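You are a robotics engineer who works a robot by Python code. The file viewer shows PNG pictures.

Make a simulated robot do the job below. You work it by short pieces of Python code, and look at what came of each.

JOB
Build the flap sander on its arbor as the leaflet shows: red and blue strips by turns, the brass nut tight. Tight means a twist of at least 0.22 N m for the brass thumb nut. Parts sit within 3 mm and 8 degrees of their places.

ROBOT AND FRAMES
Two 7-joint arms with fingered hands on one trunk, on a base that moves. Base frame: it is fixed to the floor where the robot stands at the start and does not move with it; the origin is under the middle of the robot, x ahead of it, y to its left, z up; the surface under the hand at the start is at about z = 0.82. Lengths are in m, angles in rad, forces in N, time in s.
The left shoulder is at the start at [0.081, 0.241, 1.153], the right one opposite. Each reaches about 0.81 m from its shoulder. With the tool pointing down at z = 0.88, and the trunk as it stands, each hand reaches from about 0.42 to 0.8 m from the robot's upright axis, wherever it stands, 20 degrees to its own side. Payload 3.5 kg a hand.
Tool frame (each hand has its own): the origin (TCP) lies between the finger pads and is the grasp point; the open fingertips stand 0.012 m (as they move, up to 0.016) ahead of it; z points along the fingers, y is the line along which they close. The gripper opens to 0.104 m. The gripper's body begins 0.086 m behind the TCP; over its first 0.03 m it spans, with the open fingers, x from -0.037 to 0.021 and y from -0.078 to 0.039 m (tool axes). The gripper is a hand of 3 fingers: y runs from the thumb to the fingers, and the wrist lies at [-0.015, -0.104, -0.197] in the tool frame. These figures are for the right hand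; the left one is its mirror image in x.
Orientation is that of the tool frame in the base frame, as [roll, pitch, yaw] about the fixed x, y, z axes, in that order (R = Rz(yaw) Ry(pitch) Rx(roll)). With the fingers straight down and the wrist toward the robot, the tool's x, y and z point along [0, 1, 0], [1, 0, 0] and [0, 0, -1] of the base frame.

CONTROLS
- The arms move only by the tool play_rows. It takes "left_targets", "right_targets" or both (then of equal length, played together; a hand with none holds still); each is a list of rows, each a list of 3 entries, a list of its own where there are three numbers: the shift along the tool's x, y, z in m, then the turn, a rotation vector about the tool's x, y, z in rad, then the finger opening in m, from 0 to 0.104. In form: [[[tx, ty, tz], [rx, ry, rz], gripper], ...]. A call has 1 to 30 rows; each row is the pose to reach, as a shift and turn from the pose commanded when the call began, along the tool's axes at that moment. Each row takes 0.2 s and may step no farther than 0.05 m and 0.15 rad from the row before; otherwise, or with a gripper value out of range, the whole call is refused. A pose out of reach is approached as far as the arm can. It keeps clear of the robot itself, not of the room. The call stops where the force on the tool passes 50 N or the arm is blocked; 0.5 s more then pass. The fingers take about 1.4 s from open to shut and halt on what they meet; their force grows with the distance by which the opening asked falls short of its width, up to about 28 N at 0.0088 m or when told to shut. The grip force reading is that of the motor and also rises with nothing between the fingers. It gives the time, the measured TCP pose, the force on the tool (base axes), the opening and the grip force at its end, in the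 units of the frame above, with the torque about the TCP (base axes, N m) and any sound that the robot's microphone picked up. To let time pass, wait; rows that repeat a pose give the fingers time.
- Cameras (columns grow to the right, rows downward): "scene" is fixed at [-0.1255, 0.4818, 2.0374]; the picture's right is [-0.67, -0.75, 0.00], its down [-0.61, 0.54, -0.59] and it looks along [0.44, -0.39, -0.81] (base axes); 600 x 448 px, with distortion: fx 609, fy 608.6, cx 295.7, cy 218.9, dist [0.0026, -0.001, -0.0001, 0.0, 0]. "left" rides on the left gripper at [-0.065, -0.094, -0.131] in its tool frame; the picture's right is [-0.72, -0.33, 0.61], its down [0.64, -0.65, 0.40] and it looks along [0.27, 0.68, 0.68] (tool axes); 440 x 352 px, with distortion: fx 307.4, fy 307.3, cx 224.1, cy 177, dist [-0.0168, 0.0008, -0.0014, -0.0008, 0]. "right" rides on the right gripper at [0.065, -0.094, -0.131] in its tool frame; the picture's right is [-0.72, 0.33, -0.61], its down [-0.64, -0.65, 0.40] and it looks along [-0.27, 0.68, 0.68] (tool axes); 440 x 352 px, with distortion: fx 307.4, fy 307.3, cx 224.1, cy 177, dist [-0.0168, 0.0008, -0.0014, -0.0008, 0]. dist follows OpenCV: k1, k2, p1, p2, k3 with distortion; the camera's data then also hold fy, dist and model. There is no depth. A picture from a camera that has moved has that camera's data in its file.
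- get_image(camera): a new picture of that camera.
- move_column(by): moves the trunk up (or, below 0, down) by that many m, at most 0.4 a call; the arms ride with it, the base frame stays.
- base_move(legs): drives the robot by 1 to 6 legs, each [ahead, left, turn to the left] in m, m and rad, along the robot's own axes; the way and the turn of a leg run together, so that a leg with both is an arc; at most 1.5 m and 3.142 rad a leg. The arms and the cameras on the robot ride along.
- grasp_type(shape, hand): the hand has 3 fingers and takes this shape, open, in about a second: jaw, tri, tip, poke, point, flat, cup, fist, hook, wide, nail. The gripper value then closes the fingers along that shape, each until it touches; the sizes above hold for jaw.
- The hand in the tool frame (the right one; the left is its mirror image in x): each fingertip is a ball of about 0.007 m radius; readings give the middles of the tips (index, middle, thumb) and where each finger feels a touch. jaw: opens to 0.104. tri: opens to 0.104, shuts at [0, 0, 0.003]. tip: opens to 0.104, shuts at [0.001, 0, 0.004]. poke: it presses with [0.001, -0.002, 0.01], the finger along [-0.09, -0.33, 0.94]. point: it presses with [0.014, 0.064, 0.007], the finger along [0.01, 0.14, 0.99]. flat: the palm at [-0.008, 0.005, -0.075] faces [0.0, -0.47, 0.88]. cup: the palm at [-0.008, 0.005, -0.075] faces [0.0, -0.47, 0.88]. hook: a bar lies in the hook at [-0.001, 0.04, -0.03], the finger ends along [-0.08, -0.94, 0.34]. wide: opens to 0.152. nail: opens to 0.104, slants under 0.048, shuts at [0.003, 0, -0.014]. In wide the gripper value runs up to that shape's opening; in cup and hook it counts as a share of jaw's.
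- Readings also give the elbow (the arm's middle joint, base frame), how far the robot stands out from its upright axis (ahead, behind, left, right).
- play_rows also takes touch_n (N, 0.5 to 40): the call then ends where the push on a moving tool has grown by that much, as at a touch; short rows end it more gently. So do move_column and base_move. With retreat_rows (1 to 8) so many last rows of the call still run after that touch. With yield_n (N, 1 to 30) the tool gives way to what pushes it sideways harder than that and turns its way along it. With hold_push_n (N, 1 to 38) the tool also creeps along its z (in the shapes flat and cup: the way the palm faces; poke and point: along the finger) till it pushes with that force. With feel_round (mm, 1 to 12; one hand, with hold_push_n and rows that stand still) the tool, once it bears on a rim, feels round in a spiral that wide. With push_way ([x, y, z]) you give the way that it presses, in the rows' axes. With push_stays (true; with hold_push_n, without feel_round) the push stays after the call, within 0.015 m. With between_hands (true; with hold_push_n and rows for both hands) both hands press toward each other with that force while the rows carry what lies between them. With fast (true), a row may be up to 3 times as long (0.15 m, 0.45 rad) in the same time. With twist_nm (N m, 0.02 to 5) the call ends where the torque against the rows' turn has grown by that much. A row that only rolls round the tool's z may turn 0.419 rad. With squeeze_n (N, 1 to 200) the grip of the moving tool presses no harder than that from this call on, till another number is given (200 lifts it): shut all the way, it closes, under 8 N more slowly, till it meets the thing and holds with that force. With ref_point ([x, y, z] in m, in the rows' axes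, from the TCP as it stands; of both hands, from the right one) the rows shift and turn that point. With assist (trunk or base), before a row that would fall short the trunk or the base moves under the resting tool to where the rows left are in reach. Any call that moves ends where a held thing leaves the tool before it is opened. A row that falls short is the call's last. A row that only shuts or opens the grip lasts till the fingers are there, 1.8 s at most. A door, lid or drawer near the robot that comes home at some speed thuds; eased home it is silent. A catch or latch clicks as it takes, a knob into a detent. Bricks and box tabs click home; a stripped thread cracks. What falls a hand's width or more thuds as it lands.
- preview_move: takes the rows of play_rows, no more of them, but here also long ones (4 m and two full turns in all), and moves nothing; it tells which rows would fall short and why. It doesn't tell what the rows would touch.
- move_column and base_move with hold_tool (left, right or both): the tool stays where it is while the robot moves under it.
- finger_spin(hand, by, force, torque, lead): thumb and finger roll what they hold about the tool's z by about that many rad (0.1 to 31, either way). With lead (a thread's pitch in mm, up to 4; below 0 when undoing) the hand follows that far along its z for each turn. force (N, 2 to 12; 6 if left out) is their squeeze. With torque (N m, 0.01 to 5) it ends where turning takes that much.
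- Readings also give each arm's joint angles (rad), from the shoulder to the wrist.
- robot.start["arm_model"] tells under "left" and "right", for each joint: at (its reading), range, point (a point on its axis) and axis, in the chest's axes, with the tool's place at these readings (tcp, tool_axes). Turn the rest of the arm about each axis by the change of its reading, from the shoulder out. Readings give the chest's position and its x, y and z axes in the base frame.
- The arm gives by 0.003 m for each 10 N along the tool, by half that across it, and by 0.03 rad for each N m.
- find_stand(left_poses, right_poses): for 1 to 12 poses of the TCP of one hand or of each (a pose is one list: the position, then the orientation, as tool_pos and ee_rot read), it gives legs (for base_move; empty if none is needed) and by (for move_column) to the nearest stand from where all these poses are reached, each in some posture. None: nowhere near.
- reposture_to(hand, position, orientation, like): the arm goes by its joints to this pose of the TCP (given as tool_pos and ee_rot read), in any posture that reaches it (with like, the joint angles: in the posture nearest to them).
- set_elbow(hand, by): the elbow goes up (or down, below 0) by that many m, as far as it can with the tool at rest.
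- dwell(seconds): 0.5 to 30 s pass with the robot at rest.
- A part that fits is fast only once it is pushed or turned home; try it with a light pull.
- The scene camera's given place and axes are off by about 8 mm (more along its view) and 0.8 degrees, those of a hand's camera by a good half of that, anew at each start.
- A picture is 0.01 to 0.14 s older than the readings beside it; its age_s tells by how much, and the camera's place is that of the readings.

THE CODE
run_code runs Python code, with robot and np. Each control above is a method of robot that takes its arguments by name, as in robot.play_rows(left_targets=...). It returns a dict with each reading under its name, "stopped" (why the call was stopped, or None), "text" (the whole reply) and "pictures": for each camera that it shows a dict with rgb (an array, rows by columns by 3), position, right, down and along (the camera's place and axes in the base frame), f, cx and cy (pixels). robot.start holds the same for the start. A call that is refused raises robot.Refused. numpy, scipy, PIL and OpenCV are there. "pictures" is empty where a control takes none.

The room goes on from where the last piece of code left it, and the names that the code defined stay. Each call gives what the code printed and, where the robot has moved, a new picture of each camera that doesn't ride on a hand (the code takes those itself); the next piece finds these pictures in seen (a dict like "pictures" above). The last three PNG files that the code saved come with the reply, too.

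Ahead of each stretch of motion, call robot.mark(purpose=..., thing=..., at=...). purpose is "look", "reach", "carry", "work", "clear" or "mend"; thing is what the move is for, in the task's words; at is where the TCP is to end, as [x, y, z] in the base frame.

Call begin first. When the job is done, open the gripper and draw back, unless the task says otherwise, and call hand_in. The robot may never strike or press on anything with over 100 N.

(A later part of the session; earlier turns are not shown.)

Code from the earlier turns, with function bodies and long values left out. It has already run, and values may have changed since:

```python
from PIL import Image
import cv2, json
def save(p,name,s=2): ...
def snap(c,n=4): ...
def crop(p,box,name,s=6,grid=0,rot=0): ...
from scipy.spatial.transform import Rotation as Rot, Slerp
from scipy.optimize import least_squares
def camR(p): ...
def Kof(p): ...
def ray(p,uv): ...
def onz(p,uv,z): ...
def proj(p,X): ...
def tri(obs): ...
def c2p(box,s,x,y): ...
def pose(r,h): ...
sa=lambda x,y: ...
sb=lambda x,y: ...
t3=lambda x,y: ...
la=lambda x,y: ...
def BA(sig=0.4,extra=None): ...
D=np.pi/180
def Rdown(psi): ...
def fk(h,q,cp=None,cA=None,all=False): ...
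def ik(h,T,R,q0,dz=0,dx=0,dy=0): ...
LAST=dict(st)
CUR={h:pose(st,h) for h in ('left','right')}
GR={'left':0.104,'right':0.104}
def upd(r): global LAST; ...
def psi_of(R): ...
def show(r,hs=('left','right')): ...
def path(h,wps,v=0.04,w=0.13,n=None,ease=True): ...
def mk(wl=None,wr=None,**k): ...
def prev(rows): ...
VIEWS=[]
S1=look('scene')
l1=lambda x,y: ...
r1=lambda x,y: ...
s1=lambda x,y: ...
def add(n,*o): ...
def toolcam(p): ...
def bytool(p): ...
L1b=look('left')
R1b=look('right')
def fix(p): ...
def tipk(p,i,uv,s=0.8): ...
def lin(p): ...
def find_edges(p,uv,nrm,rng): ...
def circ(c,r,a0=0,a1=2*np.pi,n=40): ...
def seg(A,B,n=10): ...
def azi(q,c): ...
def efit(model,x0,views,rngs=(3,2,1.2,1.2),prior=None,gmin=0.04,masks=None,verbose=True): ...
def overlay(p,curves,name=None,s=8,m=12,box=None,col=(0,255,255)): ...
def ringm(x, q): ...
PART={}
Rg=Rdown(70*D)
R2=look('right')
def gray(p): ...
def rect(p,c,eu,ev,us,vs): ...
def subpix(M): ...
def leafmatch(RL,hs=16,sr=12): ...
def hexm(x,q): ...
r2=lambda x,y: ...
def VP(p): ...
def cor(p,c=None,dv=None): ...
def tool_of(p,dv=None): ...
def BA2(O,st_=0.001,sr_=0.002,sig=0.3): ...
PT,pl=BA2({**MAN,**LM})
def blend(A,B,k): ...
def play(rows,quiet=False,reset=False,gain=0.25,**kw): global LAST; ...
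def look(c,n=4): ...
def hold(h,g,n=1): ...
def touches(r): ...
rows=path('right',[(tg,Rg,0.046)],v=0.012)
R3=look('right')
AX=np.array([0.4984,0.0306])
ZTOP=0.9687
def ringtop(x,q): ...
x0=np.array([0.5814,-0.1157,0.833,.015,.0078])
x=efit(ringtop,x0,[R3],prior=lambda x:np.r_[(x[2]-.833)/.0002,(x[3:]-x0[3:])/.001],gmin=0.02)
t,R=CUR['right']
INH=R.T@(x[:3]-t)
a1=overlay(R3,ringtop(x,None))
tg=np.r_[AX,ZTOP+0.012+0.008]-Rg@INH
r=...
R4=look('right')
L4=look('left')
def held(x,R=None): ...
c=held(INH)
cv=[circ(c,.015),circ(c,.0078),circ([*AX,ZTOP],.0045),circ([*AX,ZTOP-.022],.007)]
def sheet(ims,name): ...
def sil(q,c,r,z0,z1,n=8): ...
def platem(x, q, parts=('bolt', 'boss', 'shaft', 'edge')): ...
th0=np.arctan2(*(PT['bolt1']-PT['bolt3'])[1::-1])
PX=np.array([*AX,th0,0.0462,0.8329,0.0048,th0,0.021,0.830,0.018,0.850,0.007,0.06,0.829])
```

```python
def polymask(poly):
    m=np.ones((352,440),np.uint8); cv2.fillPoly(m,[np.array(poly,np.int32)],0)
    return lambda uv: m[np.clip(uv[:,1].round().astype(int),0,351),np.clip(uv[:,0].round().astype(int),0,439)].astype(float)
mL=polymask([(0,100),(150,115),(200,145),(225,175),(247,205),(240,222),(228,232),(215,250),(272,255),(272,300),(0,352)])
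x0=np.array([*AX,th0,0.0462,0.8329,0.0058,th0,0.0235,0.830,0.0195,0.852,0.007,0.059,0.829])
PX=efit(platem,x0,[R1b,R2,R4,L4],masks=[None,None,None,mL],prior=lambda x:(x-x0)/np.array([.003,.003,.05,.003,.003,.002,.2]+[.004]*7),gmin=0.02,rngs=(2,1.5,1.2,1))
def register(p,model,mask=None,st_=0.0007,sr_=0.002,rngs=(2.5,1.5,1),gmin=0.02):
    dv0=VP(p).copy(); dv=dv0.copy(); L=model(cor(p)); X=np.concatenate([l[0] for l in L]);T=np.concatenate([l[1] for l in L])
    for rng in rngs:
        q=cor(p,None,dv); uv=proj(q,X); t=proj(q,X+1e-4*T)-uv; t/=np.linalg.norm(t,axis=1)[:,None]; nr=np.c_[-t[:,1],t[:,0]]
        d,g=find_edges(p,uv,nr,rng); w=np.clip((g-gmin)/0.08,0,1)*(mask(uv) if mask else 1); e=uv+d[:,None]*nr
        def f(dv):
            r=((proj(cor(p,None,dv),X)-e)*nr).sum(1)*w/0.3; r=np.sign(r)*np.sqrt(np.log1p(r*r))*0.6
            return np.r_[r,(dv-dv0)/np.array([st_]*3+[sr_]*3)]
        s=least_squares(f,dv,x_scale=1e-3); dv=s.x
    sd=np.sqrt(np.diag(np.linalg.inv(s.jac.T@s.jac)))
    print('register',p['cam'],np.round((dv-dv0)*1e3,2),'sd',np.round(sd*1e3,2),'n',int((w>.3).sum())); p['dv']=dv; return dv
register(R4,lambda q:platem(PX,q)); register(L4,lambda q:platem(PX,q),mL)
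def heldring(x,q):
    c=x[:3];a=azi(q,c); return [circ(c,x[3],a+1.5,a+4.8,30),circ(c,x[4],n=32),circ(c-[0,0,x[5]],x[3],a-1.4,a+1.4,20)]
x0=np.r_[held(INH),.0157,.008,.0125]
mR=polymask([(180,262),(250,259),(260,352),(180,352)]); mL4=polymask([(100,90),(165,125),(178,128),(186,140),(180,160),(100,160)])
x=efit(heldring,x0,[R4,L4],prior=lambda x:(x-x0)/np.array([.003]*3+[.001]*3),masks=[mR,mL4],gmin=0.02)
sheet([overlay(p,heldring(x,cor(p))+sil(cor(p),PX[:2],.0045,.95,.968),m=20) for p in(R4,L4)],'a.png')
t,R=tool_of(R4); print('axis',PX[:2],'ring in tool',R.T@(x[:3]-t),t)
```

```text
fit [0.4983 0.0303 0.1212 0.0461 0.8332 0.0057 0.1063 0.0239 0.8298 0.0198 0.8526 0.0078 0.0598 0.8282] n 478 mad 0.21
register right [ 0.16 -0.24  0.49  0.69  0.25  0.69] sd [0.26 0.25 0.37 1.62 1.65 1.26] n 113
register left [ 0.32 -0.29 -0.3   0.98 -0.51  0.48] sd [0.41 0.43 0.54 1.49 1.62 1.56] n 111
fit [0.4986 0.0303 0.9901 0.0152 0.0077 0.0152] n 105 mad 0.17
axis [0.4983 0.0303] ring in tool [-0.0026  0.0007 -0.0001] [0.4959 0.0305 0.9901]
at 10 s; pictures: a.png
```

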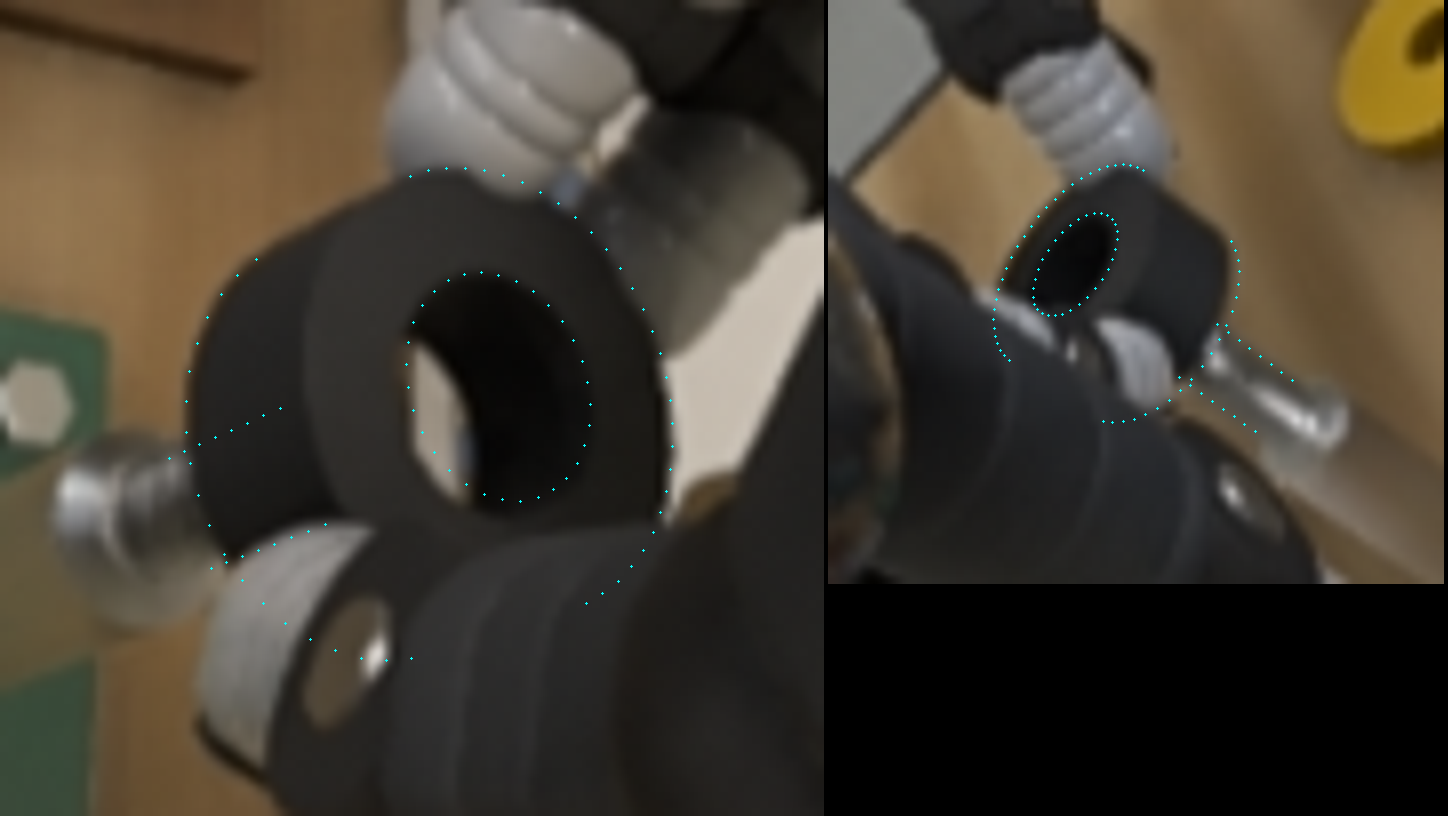

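```python
AX=PX[:2].copy(); CUR['right']=tool_of(R4); CUR['left']=tool_of(L4)
t,R=CUR['right']; tg=np.r_[t[:2]+AX-x[:2],0.903]
r=play({'right':path('right',[(np.r_[tg[:2],0.975],R,0),(tg,R,0)],v=0.005,ease=False)},touch_n=4)
R5=look('right',2); save(R5,'a.png',2)
```

```text
right meas-pred mm [ 0.8 -0.7  0.2] mrad [ 1.4  2.7 -0.3] CUR [0.4958 0.0303 0.903 ]
t 14.1 stopped None
  right [0.4964 0.0298 0.9032] psi 70.0 z [-0.0036  0.0019 -1.    ] F [-0.4, 2.0, 0.6] M [-0.01, 0.01, -0.01] w 0.0249 g 7.3
   right_touch: [[0.0041, 0.0153, 0.0029], [-0.0083, 0.0147, 0.0042], [-0.0008, -0.015, 0.0033]] | right joints allow a turn about the tool's z of: [2.443, -1.571]
at 14 s; pictures: scene, a.png
```

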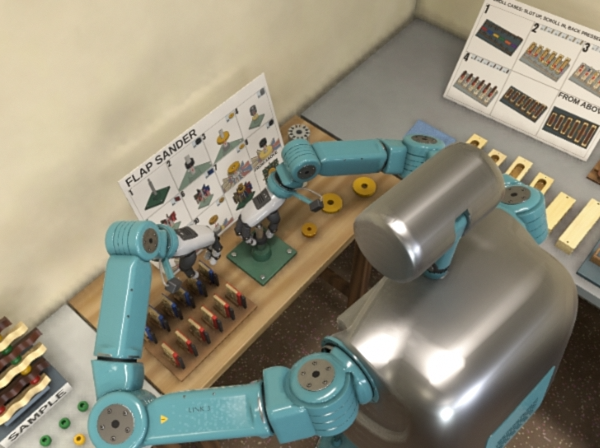

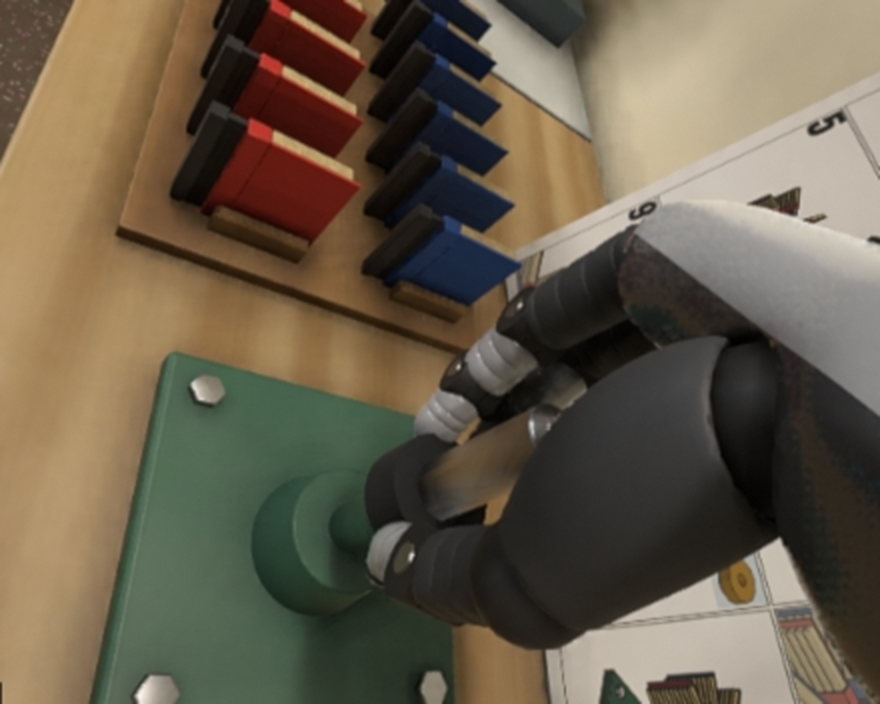

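```python
robot.mark(purpose='clear',thing='black spacer',at=[0.496,0.03,0.99])
t,R=CUR['right']
r=play({'right':hold('right',0.05)},quiet=True); print([l for l in r['text'].split('\n') if 'sound' in l or 'heard' in l])
fl=np.array([0.4987,-0.1950]); tg=np.r_[fl,0.865]+0.0025*Rg[:,0]
robot.mark(purpose='reach',thing='yellow flange',at=[float(tg[0]),float(tg[1]),0.831])
r=play(mk(None,[(t+[0,0,0.06],Rg,0.056),(t+[0,-0.008,0.095],Rg,0.065),((0.497,-0.06,1.0),Rg,0.075),(tg+[0,0.02,0.05],Rg,0.076),(tg,Rg,0.076)],v=0.035))
R6=look('right');L6=look('left')
PART['flA']=np.array([*fl,0.828,.0293,.0078,.008])
overlay(R6,ringm(PART['flA'],cor(R6)),'a.png',s=3,box=(0,0,440,352)); crop(L6,(170,110,330,260),'b.png',6)
```

```text
[]
right meas-pred mm [-1.1 -1.4  0.1] mrad [1.9 3.6 0.5] CUR [ 0.4961 -0.1945  0.865 ]
t 18.6 stopped None
  right [ 0.4953 -0.1955  0.8651] psi 70.0 z [-0.0036  0.0019 -1.    ] F [-0.1, 0.6, -0.5] M [-0.05, 0.0, 0.0] w 0.0765 g 0.0
   right joints allow a turn about the tool's z of: [2.967, -2.618]
at 19 s; pictures: scene, a.png, b.png
```

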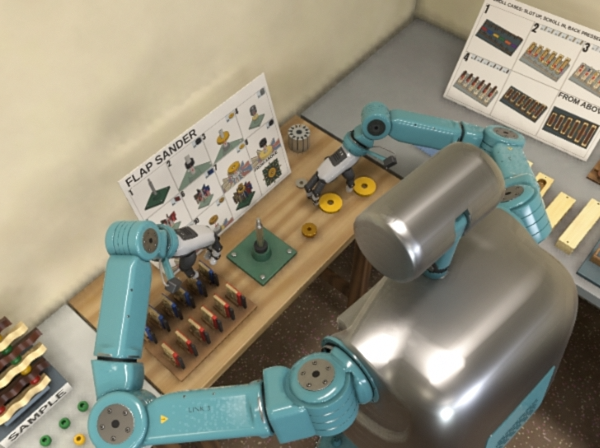

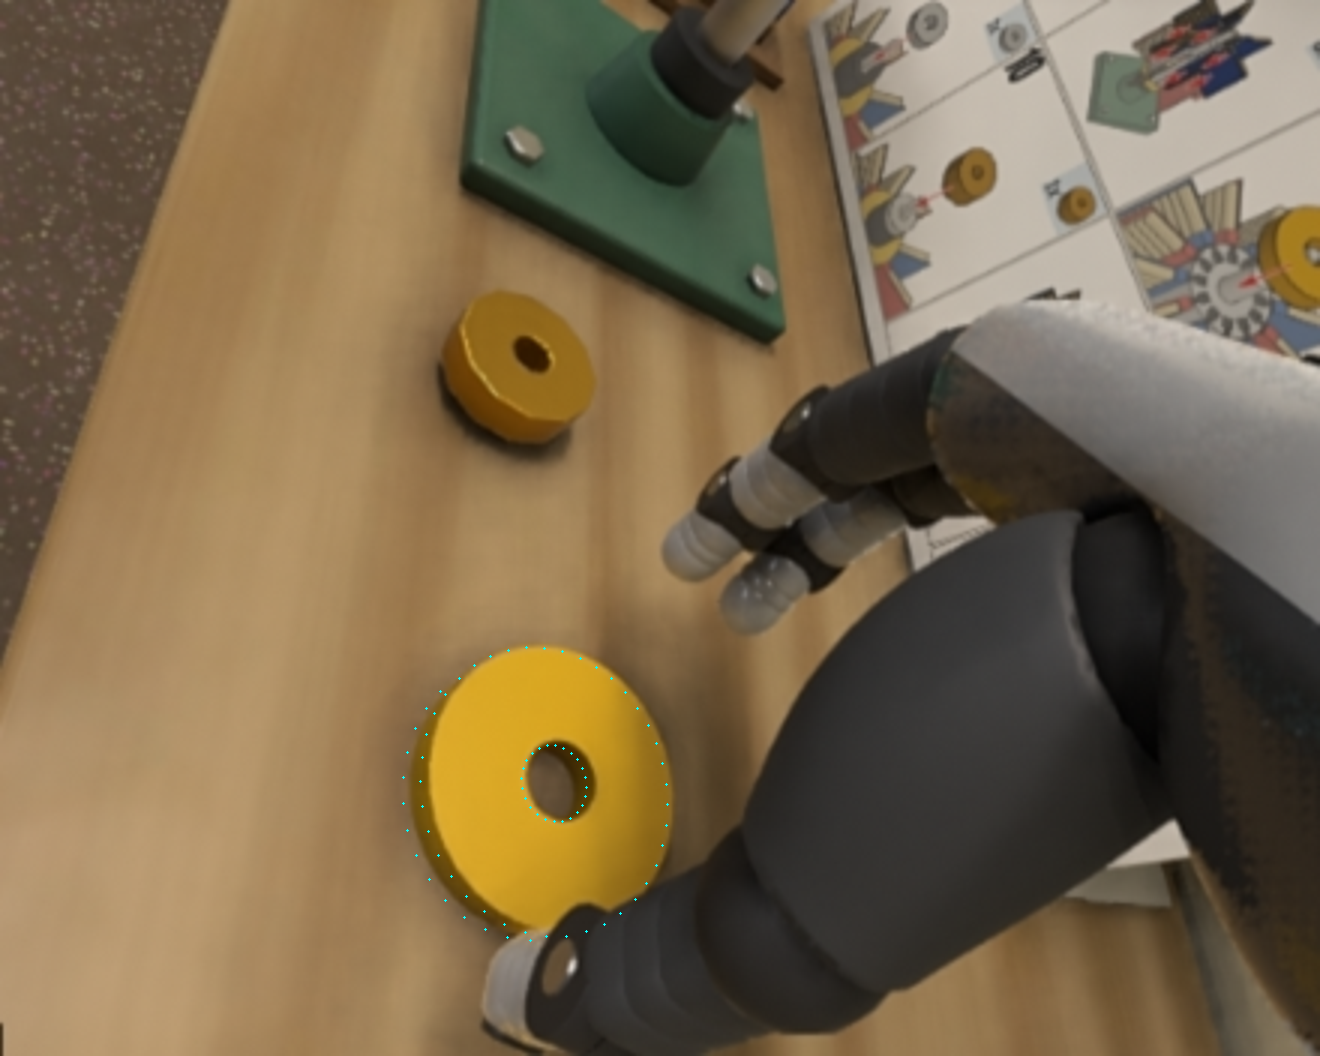

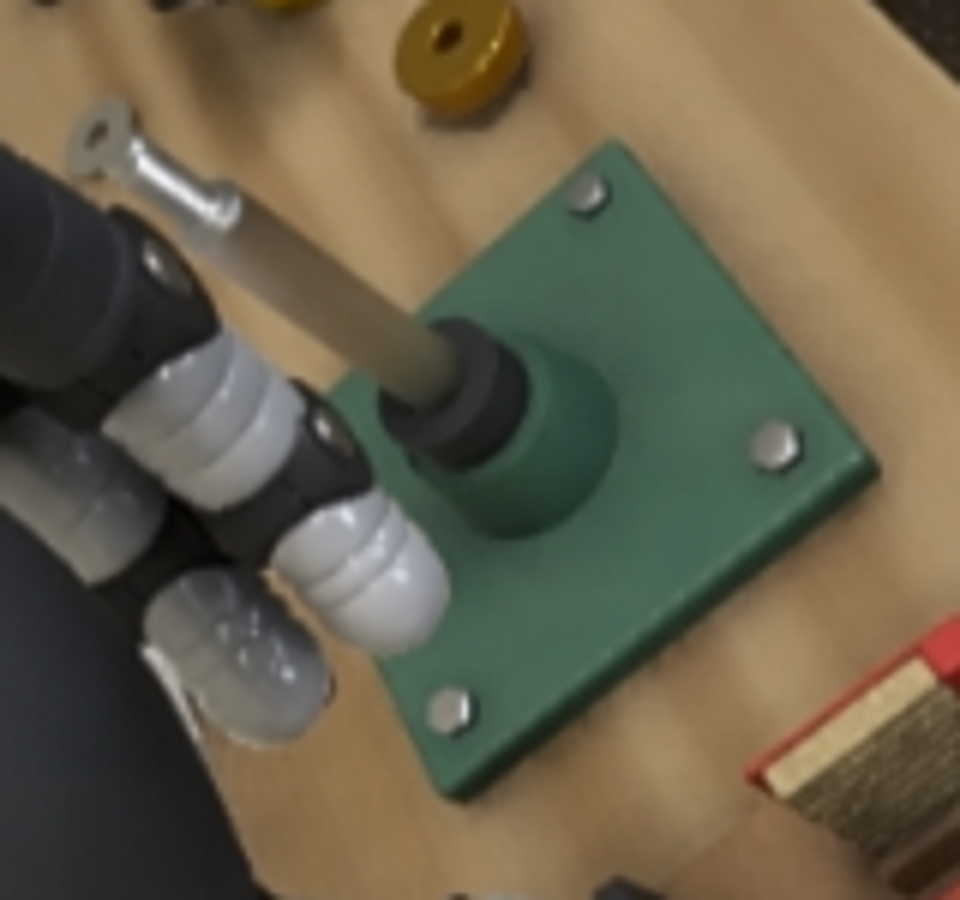

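```python
register(R6,lambda q:platem(PX,q,('bolt','boss','edge')))
L1b['dv']=L4['dv'].copy() if np.allclose(L1b['read']['left_tool_pos'],L4['read']['left_tool_pos']) else L1b['dv']
x0=np.array([0.4995,-0.195,0.828,.029,.0078,.007])
def ringm2(x,q):
    c=x[:3];a=azi(q,c); return [circ(c,x[3]),circ(c,x[4],n=24),circ(c-[0,0,x[5]],x[4],a+2.3,a+4,8)]
xf=efit(ringm2,x0,[R6,L1b,S1],prior=lambda x:(x-x0)/0.003,rngs=(2.5,1.5,1,1))
a1=overlay(R6,ringm2(xf,cor(R6)))
x0=np.r_[PT['nut'],.0184,.0045,.012]; xn=efit(ringm,x0,[R6,L6,S1],prior=lambda x:(x-x0)/0.003,rngs=(2.5,1.5,1,1))
sheet([a1,overlay(R6,ringm(xn,cor(R6)))],'a.png')
```

```text
register right [-0.81 -0.27 -0.9  -0.57  0.89  1.14] sd [0.33 0.49 0.42 1.53 1.69 1.57] n 83
fit [ 0.4986 -0.1947  0.8282  0.029   0.0083  0.0086] n 205 mad 0.15
fit [ 0.4713 -0.0969  0.8351  0.0185  0.0049  0.011 ] n 220 mad 0.18
at 19 s; pictures: a.png
```

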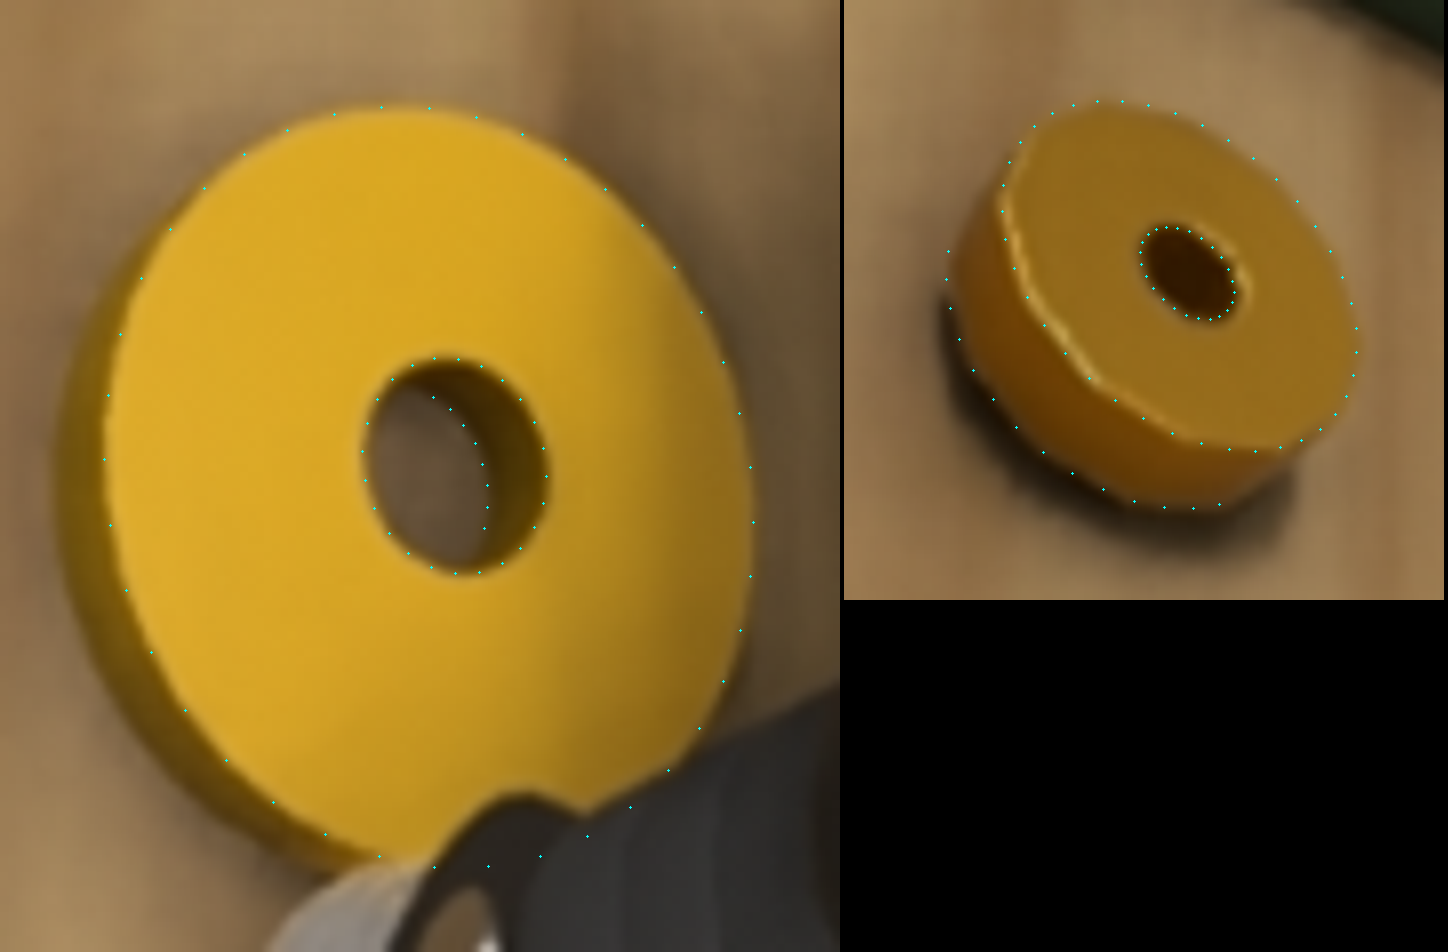

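```python
CUR['right']=tool_of(R6); PART['nut']=xn
tg=np.r_[xf[:2],0.8300]+0.0025*Rg[:,0]
t,R=CUR['right']
def lin_rows(h,pts,g,Rt=None):
    t,R=CUR[h]; rv=Rot.from_matrix(R.T@(R if Rt is None else Rt)).as_rotvec(); n=len(pts)
    return [[(R.T@(np.array(p)-t)).tolist(),(rv*min(1,(i+1)/min(n,3))).tolist(),g] for i,p in enumerate(pts)]
zs=[0.858,0.852,0.847,0.842,0.838,0.835,0.833,0.8318,0.8308,0.8298]
r=play({'right':lin_rows('right',[[*(t[:2]+(tg[:2]-t[:2])*min(1,(i+1)/3)),z] for i,z in enumerate(zs)],0.076,Rg)},touch_n=3)
print(r['right_fingertips'])
```

```text
right meas-pred mm [-0.4  1.4  3. ] mrad [ 1.9  3.6 -1.5] CUR [ 0.4959 -0.1925  0.8328]
t 21.3 stopped stopped in row 10 (right hand): the force on the tool changed by as much as was asked; the commanded pose now lies on the row's line, as far along as the tool got
  right [ 0.4959 -0.1925  0.8328] psi 69.9 z [-0.0036  0.0019 -1.    ] F [0.8, -0.1, 0.1] M [-0.04, -0.01, 0.0] w 0.0768 g 0.0
   right joints allow a turn about the tool's z of: [1.92, -2.618] | stopped in row 10 (right hand): the force on the tool changed by as much as was asked; the commanded pose now lies on the row's line, as far along as the tool got
[[0.0065, 0.0455, 0.0041], [-0.0112, 0.0453, 0.0039], [-0.0001, -0.0458, 0.0035]]
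at 21 s; pictures: scene
```

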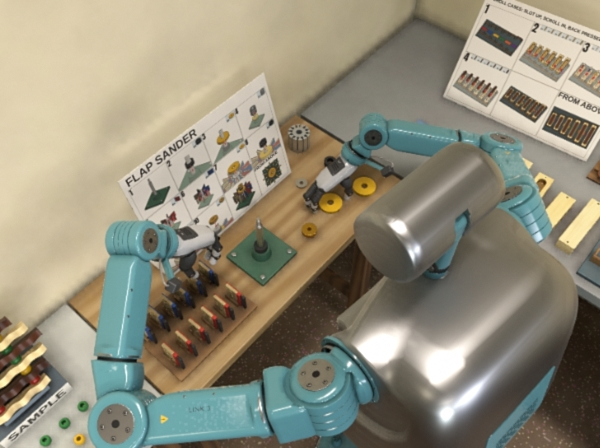

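```python
CUR['right']=(np.r_[tg[:2],0.8315],Rg)
R7=look('right')
register(R7,lambda q:platem(PX,q,('bolt','boss','edge'))+ringm2(xf,q)+ringm(xn,q),st_=0.001); print(tool_of(R7)[0])
CUR['right']=tool_of(R7); keep=CUR['right']
r=play({'right':hold('right',0.0,2)},squeeze_n=10,hold_push_n=2); print(r['right_fingertips'])
R8=look('right'); save(R8,'a.png',3)
```

```text
register right [0.39 0.96 0.02 0.55 0.58 0.14] sd [0.12 0.12 0.2  0.91 1.36 0.69] n 218
[ 0.4967 -0.1929  0.8315]
right meas-pred mm [ 0.4  1.  -0.3] mrad [3.3 2.3 0.3] CUR [ 0.4971 -0.1919  0.8312]
t 23.6 stopped None
  right [ 0.4971 -0.1919  0.8312] psi 70.0 z [-0.0029  0.0038 -1.    ] F [-0.2, -0.3, 3.1] M [0.02, -0.01, 0.0] w 0.0495 g 9.8
   left_mean force: [0.15, -0.08, -0.22] | right_mean force: [-0.48, 0.94, 2.11] | right_touch: [[0.0049, 0.026, 0.0055], [-0.0097, 0.0256, 0.0037], [-0.0015, -0.0308, 0.0028]] | right joints allow a turn about the tool's z of: [1.92, -2.618]
[[0.0068, 0.0296, 0.0038], [-0.0108, 0.0299, 0.0036], [-0.0006, -0.0359, 0.0037]]
at 24 s; pictures: scene, a.png
```

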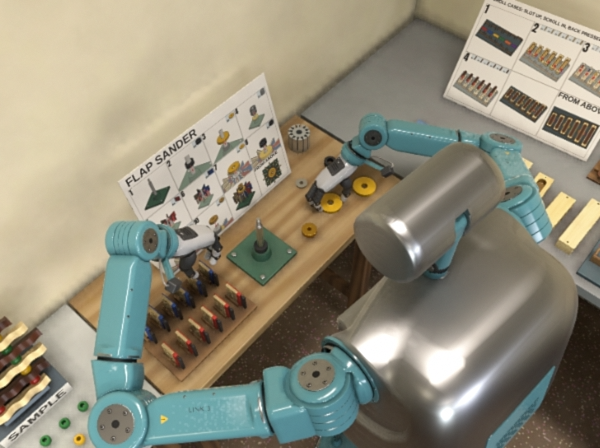

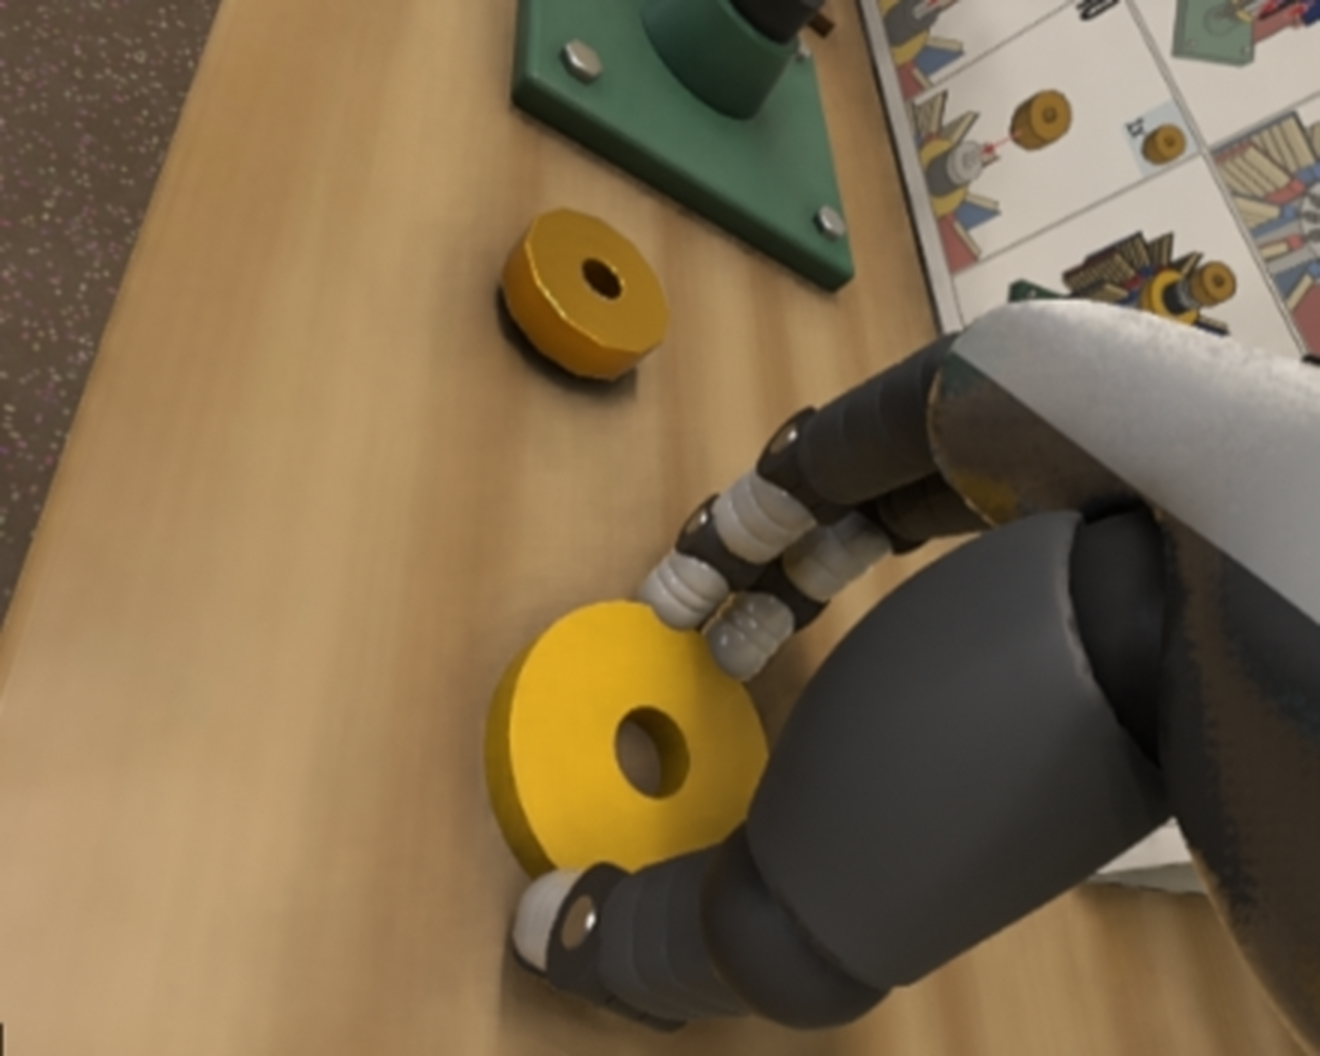

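```python
CUR['right']=(keep[0]+[0,0,-0.0003],keep[1]); t,R=CUR['right']
INH=np.array([-0.0021,-0.0022,0.003])
tg=np.r_[AX,ZTOP+0.008+0.010]-Rg@INH
robot.mark(purpose='carry',thing='yellow flange',at=[*map(float,tg[:2]),0.905])
rows=lin_rows('right',[t+[0,0,.004],t+[0,0,.011]],0)
sv=CUR['right']; CUR['right']=(t+[0,0,.011],R)
rr=path('right',[(t+[0,0.004,0.06],Rg,0),((0.497,-0.10,0.985),Rg,0),(tg+[0,-0.02,0.012],Rg,0),(tg,Rg,0)],v=0.033); CUR['right']=sv
rows+=[[(np.array(a)+rows[1][0]).tolist(),b,g] for a,b,g in rr]
r=play({'right':rows}); print(r['right_fingertips'])
R9=look('right');L9=look('left')
register(R9,lambda q:platem(PX,q,('bolt','edge')))
x0=np.r_[held(INH),.029,.008,.008]
sheet([overlay(p,ringm2(x0,cor(p)),m=20,s=6) for p in(R9,L9)],'a.png')
```

```text
right meas-pred mm [0.8 0.6 1.3] mrad [-3.5 -1.9 -3.5] CUR [0.4972 0.0332 0.99  ]
t 26.8 stopped None
  right [0.4978 0.0337 0.991 ] psi 69.8 z [ 0.0019 -0.0035 -1.    ] F [-0.4, 0.2, 0.2] M [-0.01, -0.02, -0.03] w 0.049 g 10.1
   right_touch: [[0.0052, 0.025, 0.0043], [-0.0102, 0.0253, 0.0043], [-0.0016, -0.0313, 0.0033]] | right joints allow a turn about the tool's z of: [2.793, -1.571]
[[0.0065, 0.0295, 0.0042], [-0.0108, 0.0299, 0.0036], [-0.0006, -0.0359, 0.0037]]
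register right [ 0.74 -1.22 -0.49 -1.8  -1.39  1.13] sd [0.32 0.32 0.42 1.76 1.77 1.37] n 60
at 27 s; pictures: scene, a.png
```

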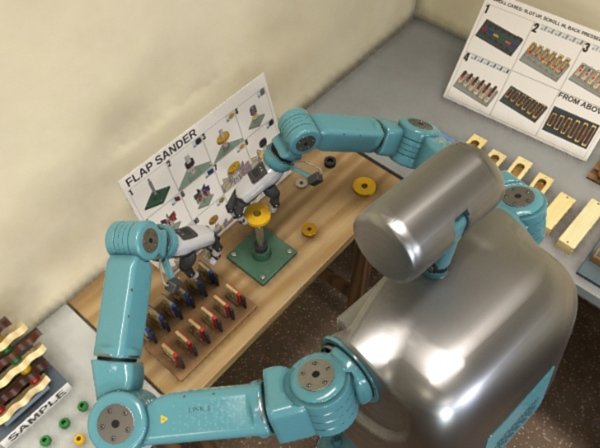

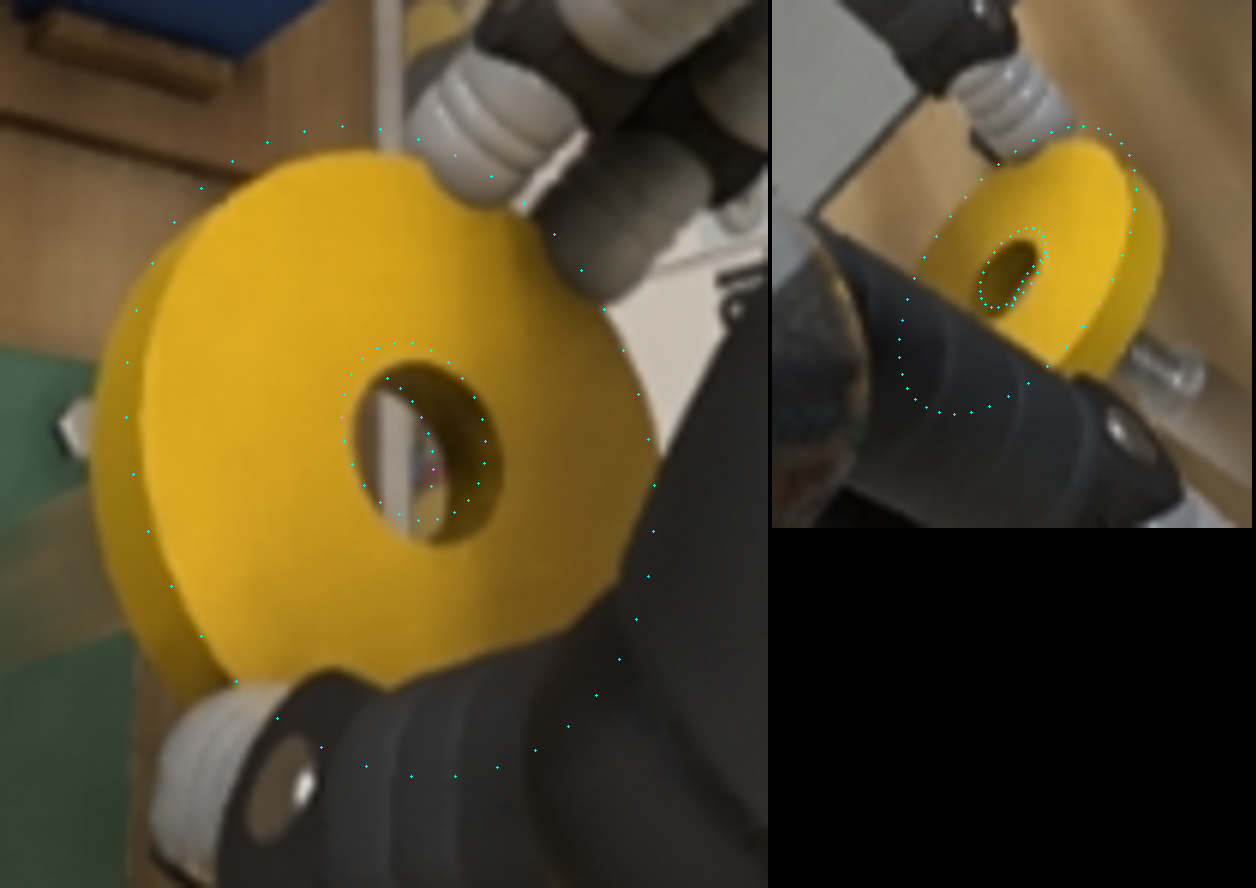

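```python
def tilt(L,c,tx,ty):
    M=Rot.from_rotvec([tx,ty,0]).as_matrix(); return [((X-c)@M.T+c,T@M.T) for X,T in L]
def heldfl(x,q):
    c=x[:3];a=azi(q,c); return tilt([circ(c,x[3],n=60),circ(c,x[4],n=32),circ(c-[0,0,x[5]],x[3],a-1.1,a+1.1,16)],c,x[6],x[7])
mRh=polymask([(170,292),(200,284),(235,280),(250,268),(256,245),(290,200),(440,200),(440,352),(170,352)])
mRf=polymask([(210,195),(218,207),(232,214),(236,222),(252,230),(265,215),(240,190)])
x0=np.r_[held(INH)+[0.001,-0.002,0.0005],.029,.0083,.008,0,0]
mL9=polymask([(100,90),(150,115),(165,125),(200,145),(205,160),(180,190),(100,160)])
x=efit(heldfl,x0,[R9,L9],prior=lambda x:(x-x0)/np.array([.005]*3+[.0005]*3+[.1,.1]),masks=[lambda uv:mRh(uv)*mRf(uv),mL9],rngs=(5,3,2,1.2,1))
sheet([overlay(p,heldfl(x,cor(p)),m=20,s=6) for p in(R9,L9)],'a.png')
t,R=tool_of(R9); print('axis',AX,'in tool',R.T@(x[:3]-t),t)
```

```text
fit [ 0.5012  0.0295  0.9856  0.0291  0.0084  0.009  -0.008  -0.0174] n 129 mad 0.11
axis [0.4983 0.0303] in tool [-0.0039 -0.0012  0.004 ] [0.498  0.032  0.9895]
at 27 s; pictures: a.png
```

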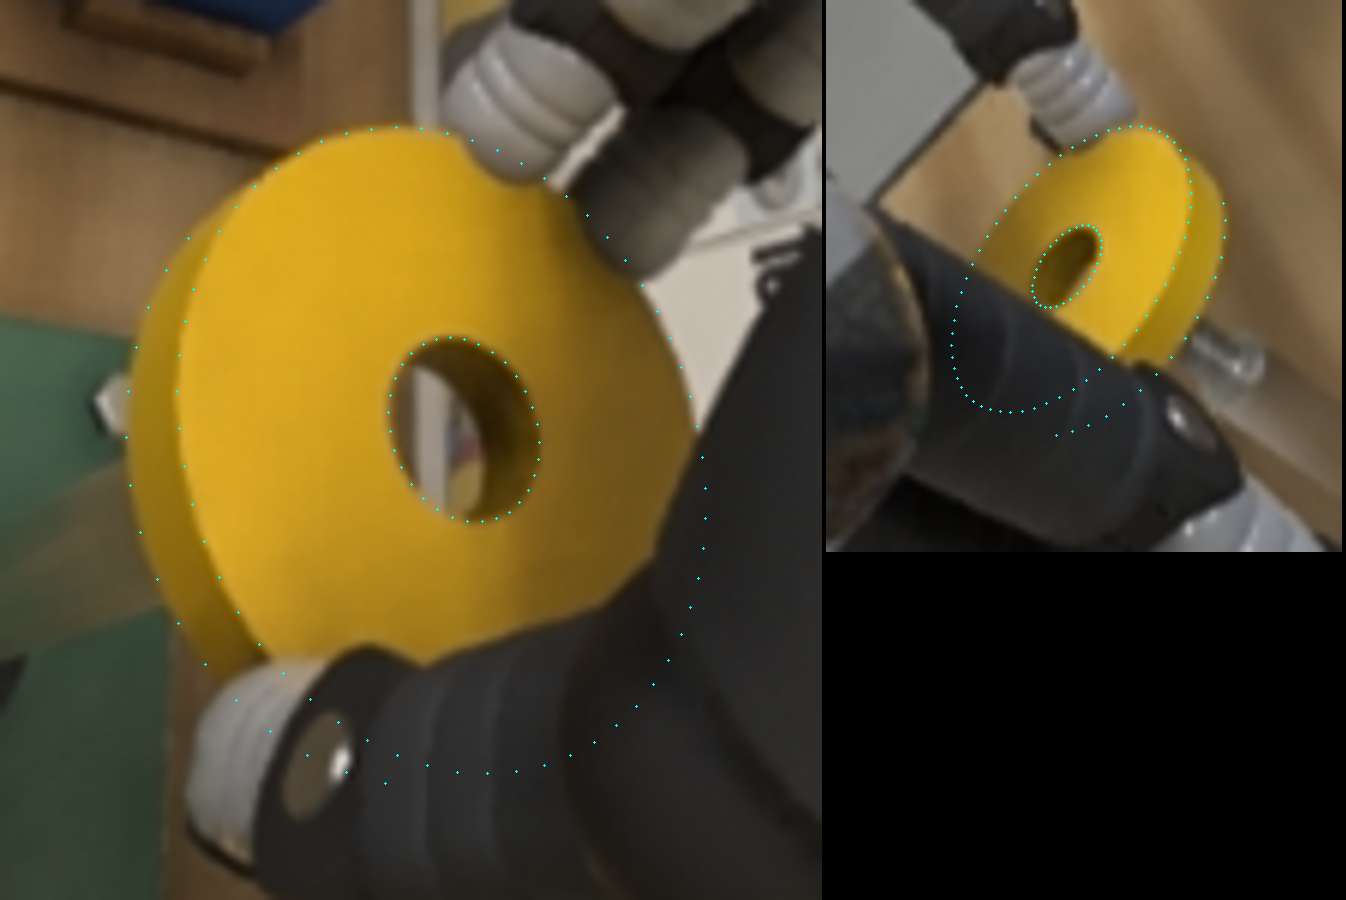

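```python
CUR['right']=tool_of(R9); t,R=CUR['right']; tg=np.r_[t[:2]+AX-x[:2],0.902]
r=play({'right':path('right',[(np.r_[tg[:2],0.984],R,0),(tg,R,0)],v=0.005,ease=False)},touch_n=3)
R10=look('right',2); save(R10,'a.png',2)
```

```text
right meas-pred mm [1.5 0.7 1.3] mrad [ 1.1 -0.7 -3.8] CUR [0.4954 0.0329 0.9023]
t 30.9 stopped None
  right [0.4965 0.0335 0.9033] psi 69.8 z [ 0.0026 -0.0016 -1.    ] F [-0.5, 0.4, -1.1] M [0.01, 0.0, -0.04] w 0.0491 g 10.0
   right_touch: [[0.0047, 0.0244, 0.0041], [-0.0093, 0.0249, 0.0042], [-0.0015, -0.0312, 0.0034]] | right joints allow a turn about the tool's z of: [2.269, -1.571]
at 31 s; pictures: scene, a.png
```

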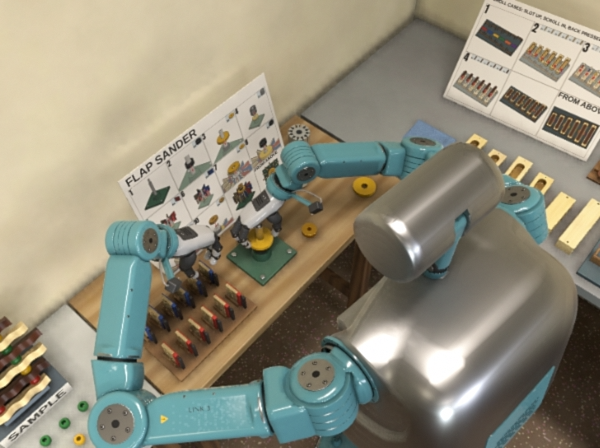

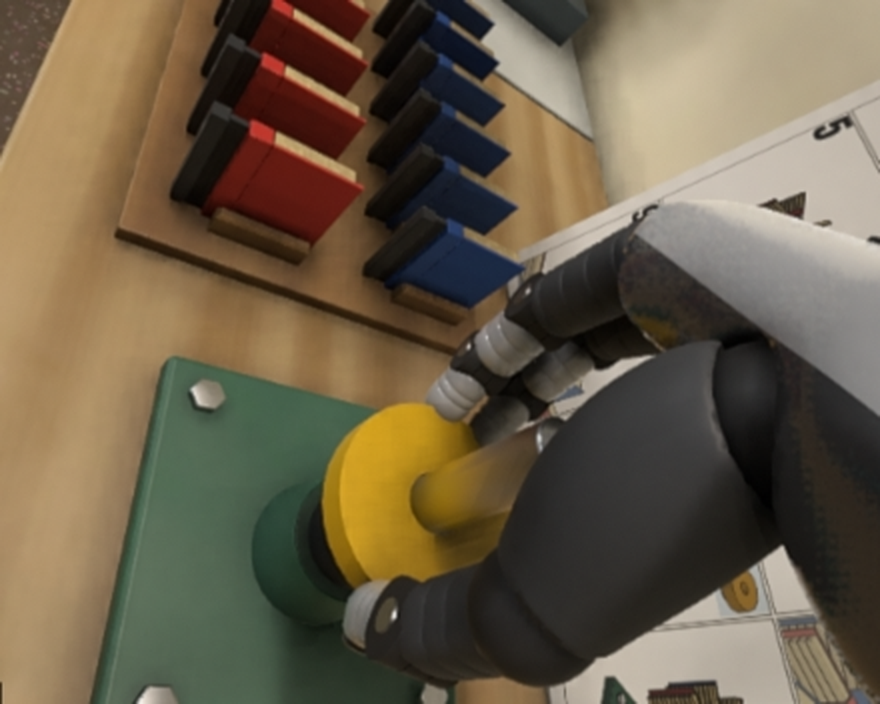

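```python
robot.mark(purpose='clear',thing='yellow flange',at=[0.496,0.03,0.99])
t,R=CUR['right']
r=play({'right':hold('right',0.072)},quiet=True)
Rh=Rdown(45*D); hb=np.array([0.698,-0.2706]); tg=np.r_[hb,0.905]+0.0025*Rh[:,0]
robot.mark(purpose='reach',thing='slotted hub',at=[float(tg[0]),float(tg[1]),0.858])
rows=mk(None,[(t+[0,0,0.06],Rg,0.072),(t+[0,-0.008,0.095],Rg,0.072),((0.51,-0.07,1.0),Rdown(65*D),0.072),((0.58,-0.22,0.98),Rdown(52*D),0.072),(tg+[-0.025,-0.005,0.03],Rh,0.072),(tg,Rh,0.072)],v=0.038)
prev(rows)
r=play(rows)
R11=look('right');L11=look('left')
save(R11,'a.png',3); crop(L11,(170,110,330,260),'b.png',6)
```

```text
every row is in reach
right fingertips at the last pose, as now bent (base frame): [[0.721, -0.234, 0.9], [0.732, -0.247, 0.9], [0.663, -0.3, 0.901]]
right meas-pred mm [-1.2  0.8 -2. ] mrad [ 4.  -1.1 -2.2] CUR [ 0.6959 -0.2686  0.9045]
t 35.8 stopped None
  right [ 0.695 -0.268  0.903] psi 44.9 z [ 0.0011  0.004  -1.    ] F [0.9, 0.2, -0.3] M [-0.05, 0.01, -0.01] w 0.0713 g 0.1
   right joints allow a turn about the tool's z of: [2.094, -0.175]
at 36 s; pictures: scene, a.png, b.png
```

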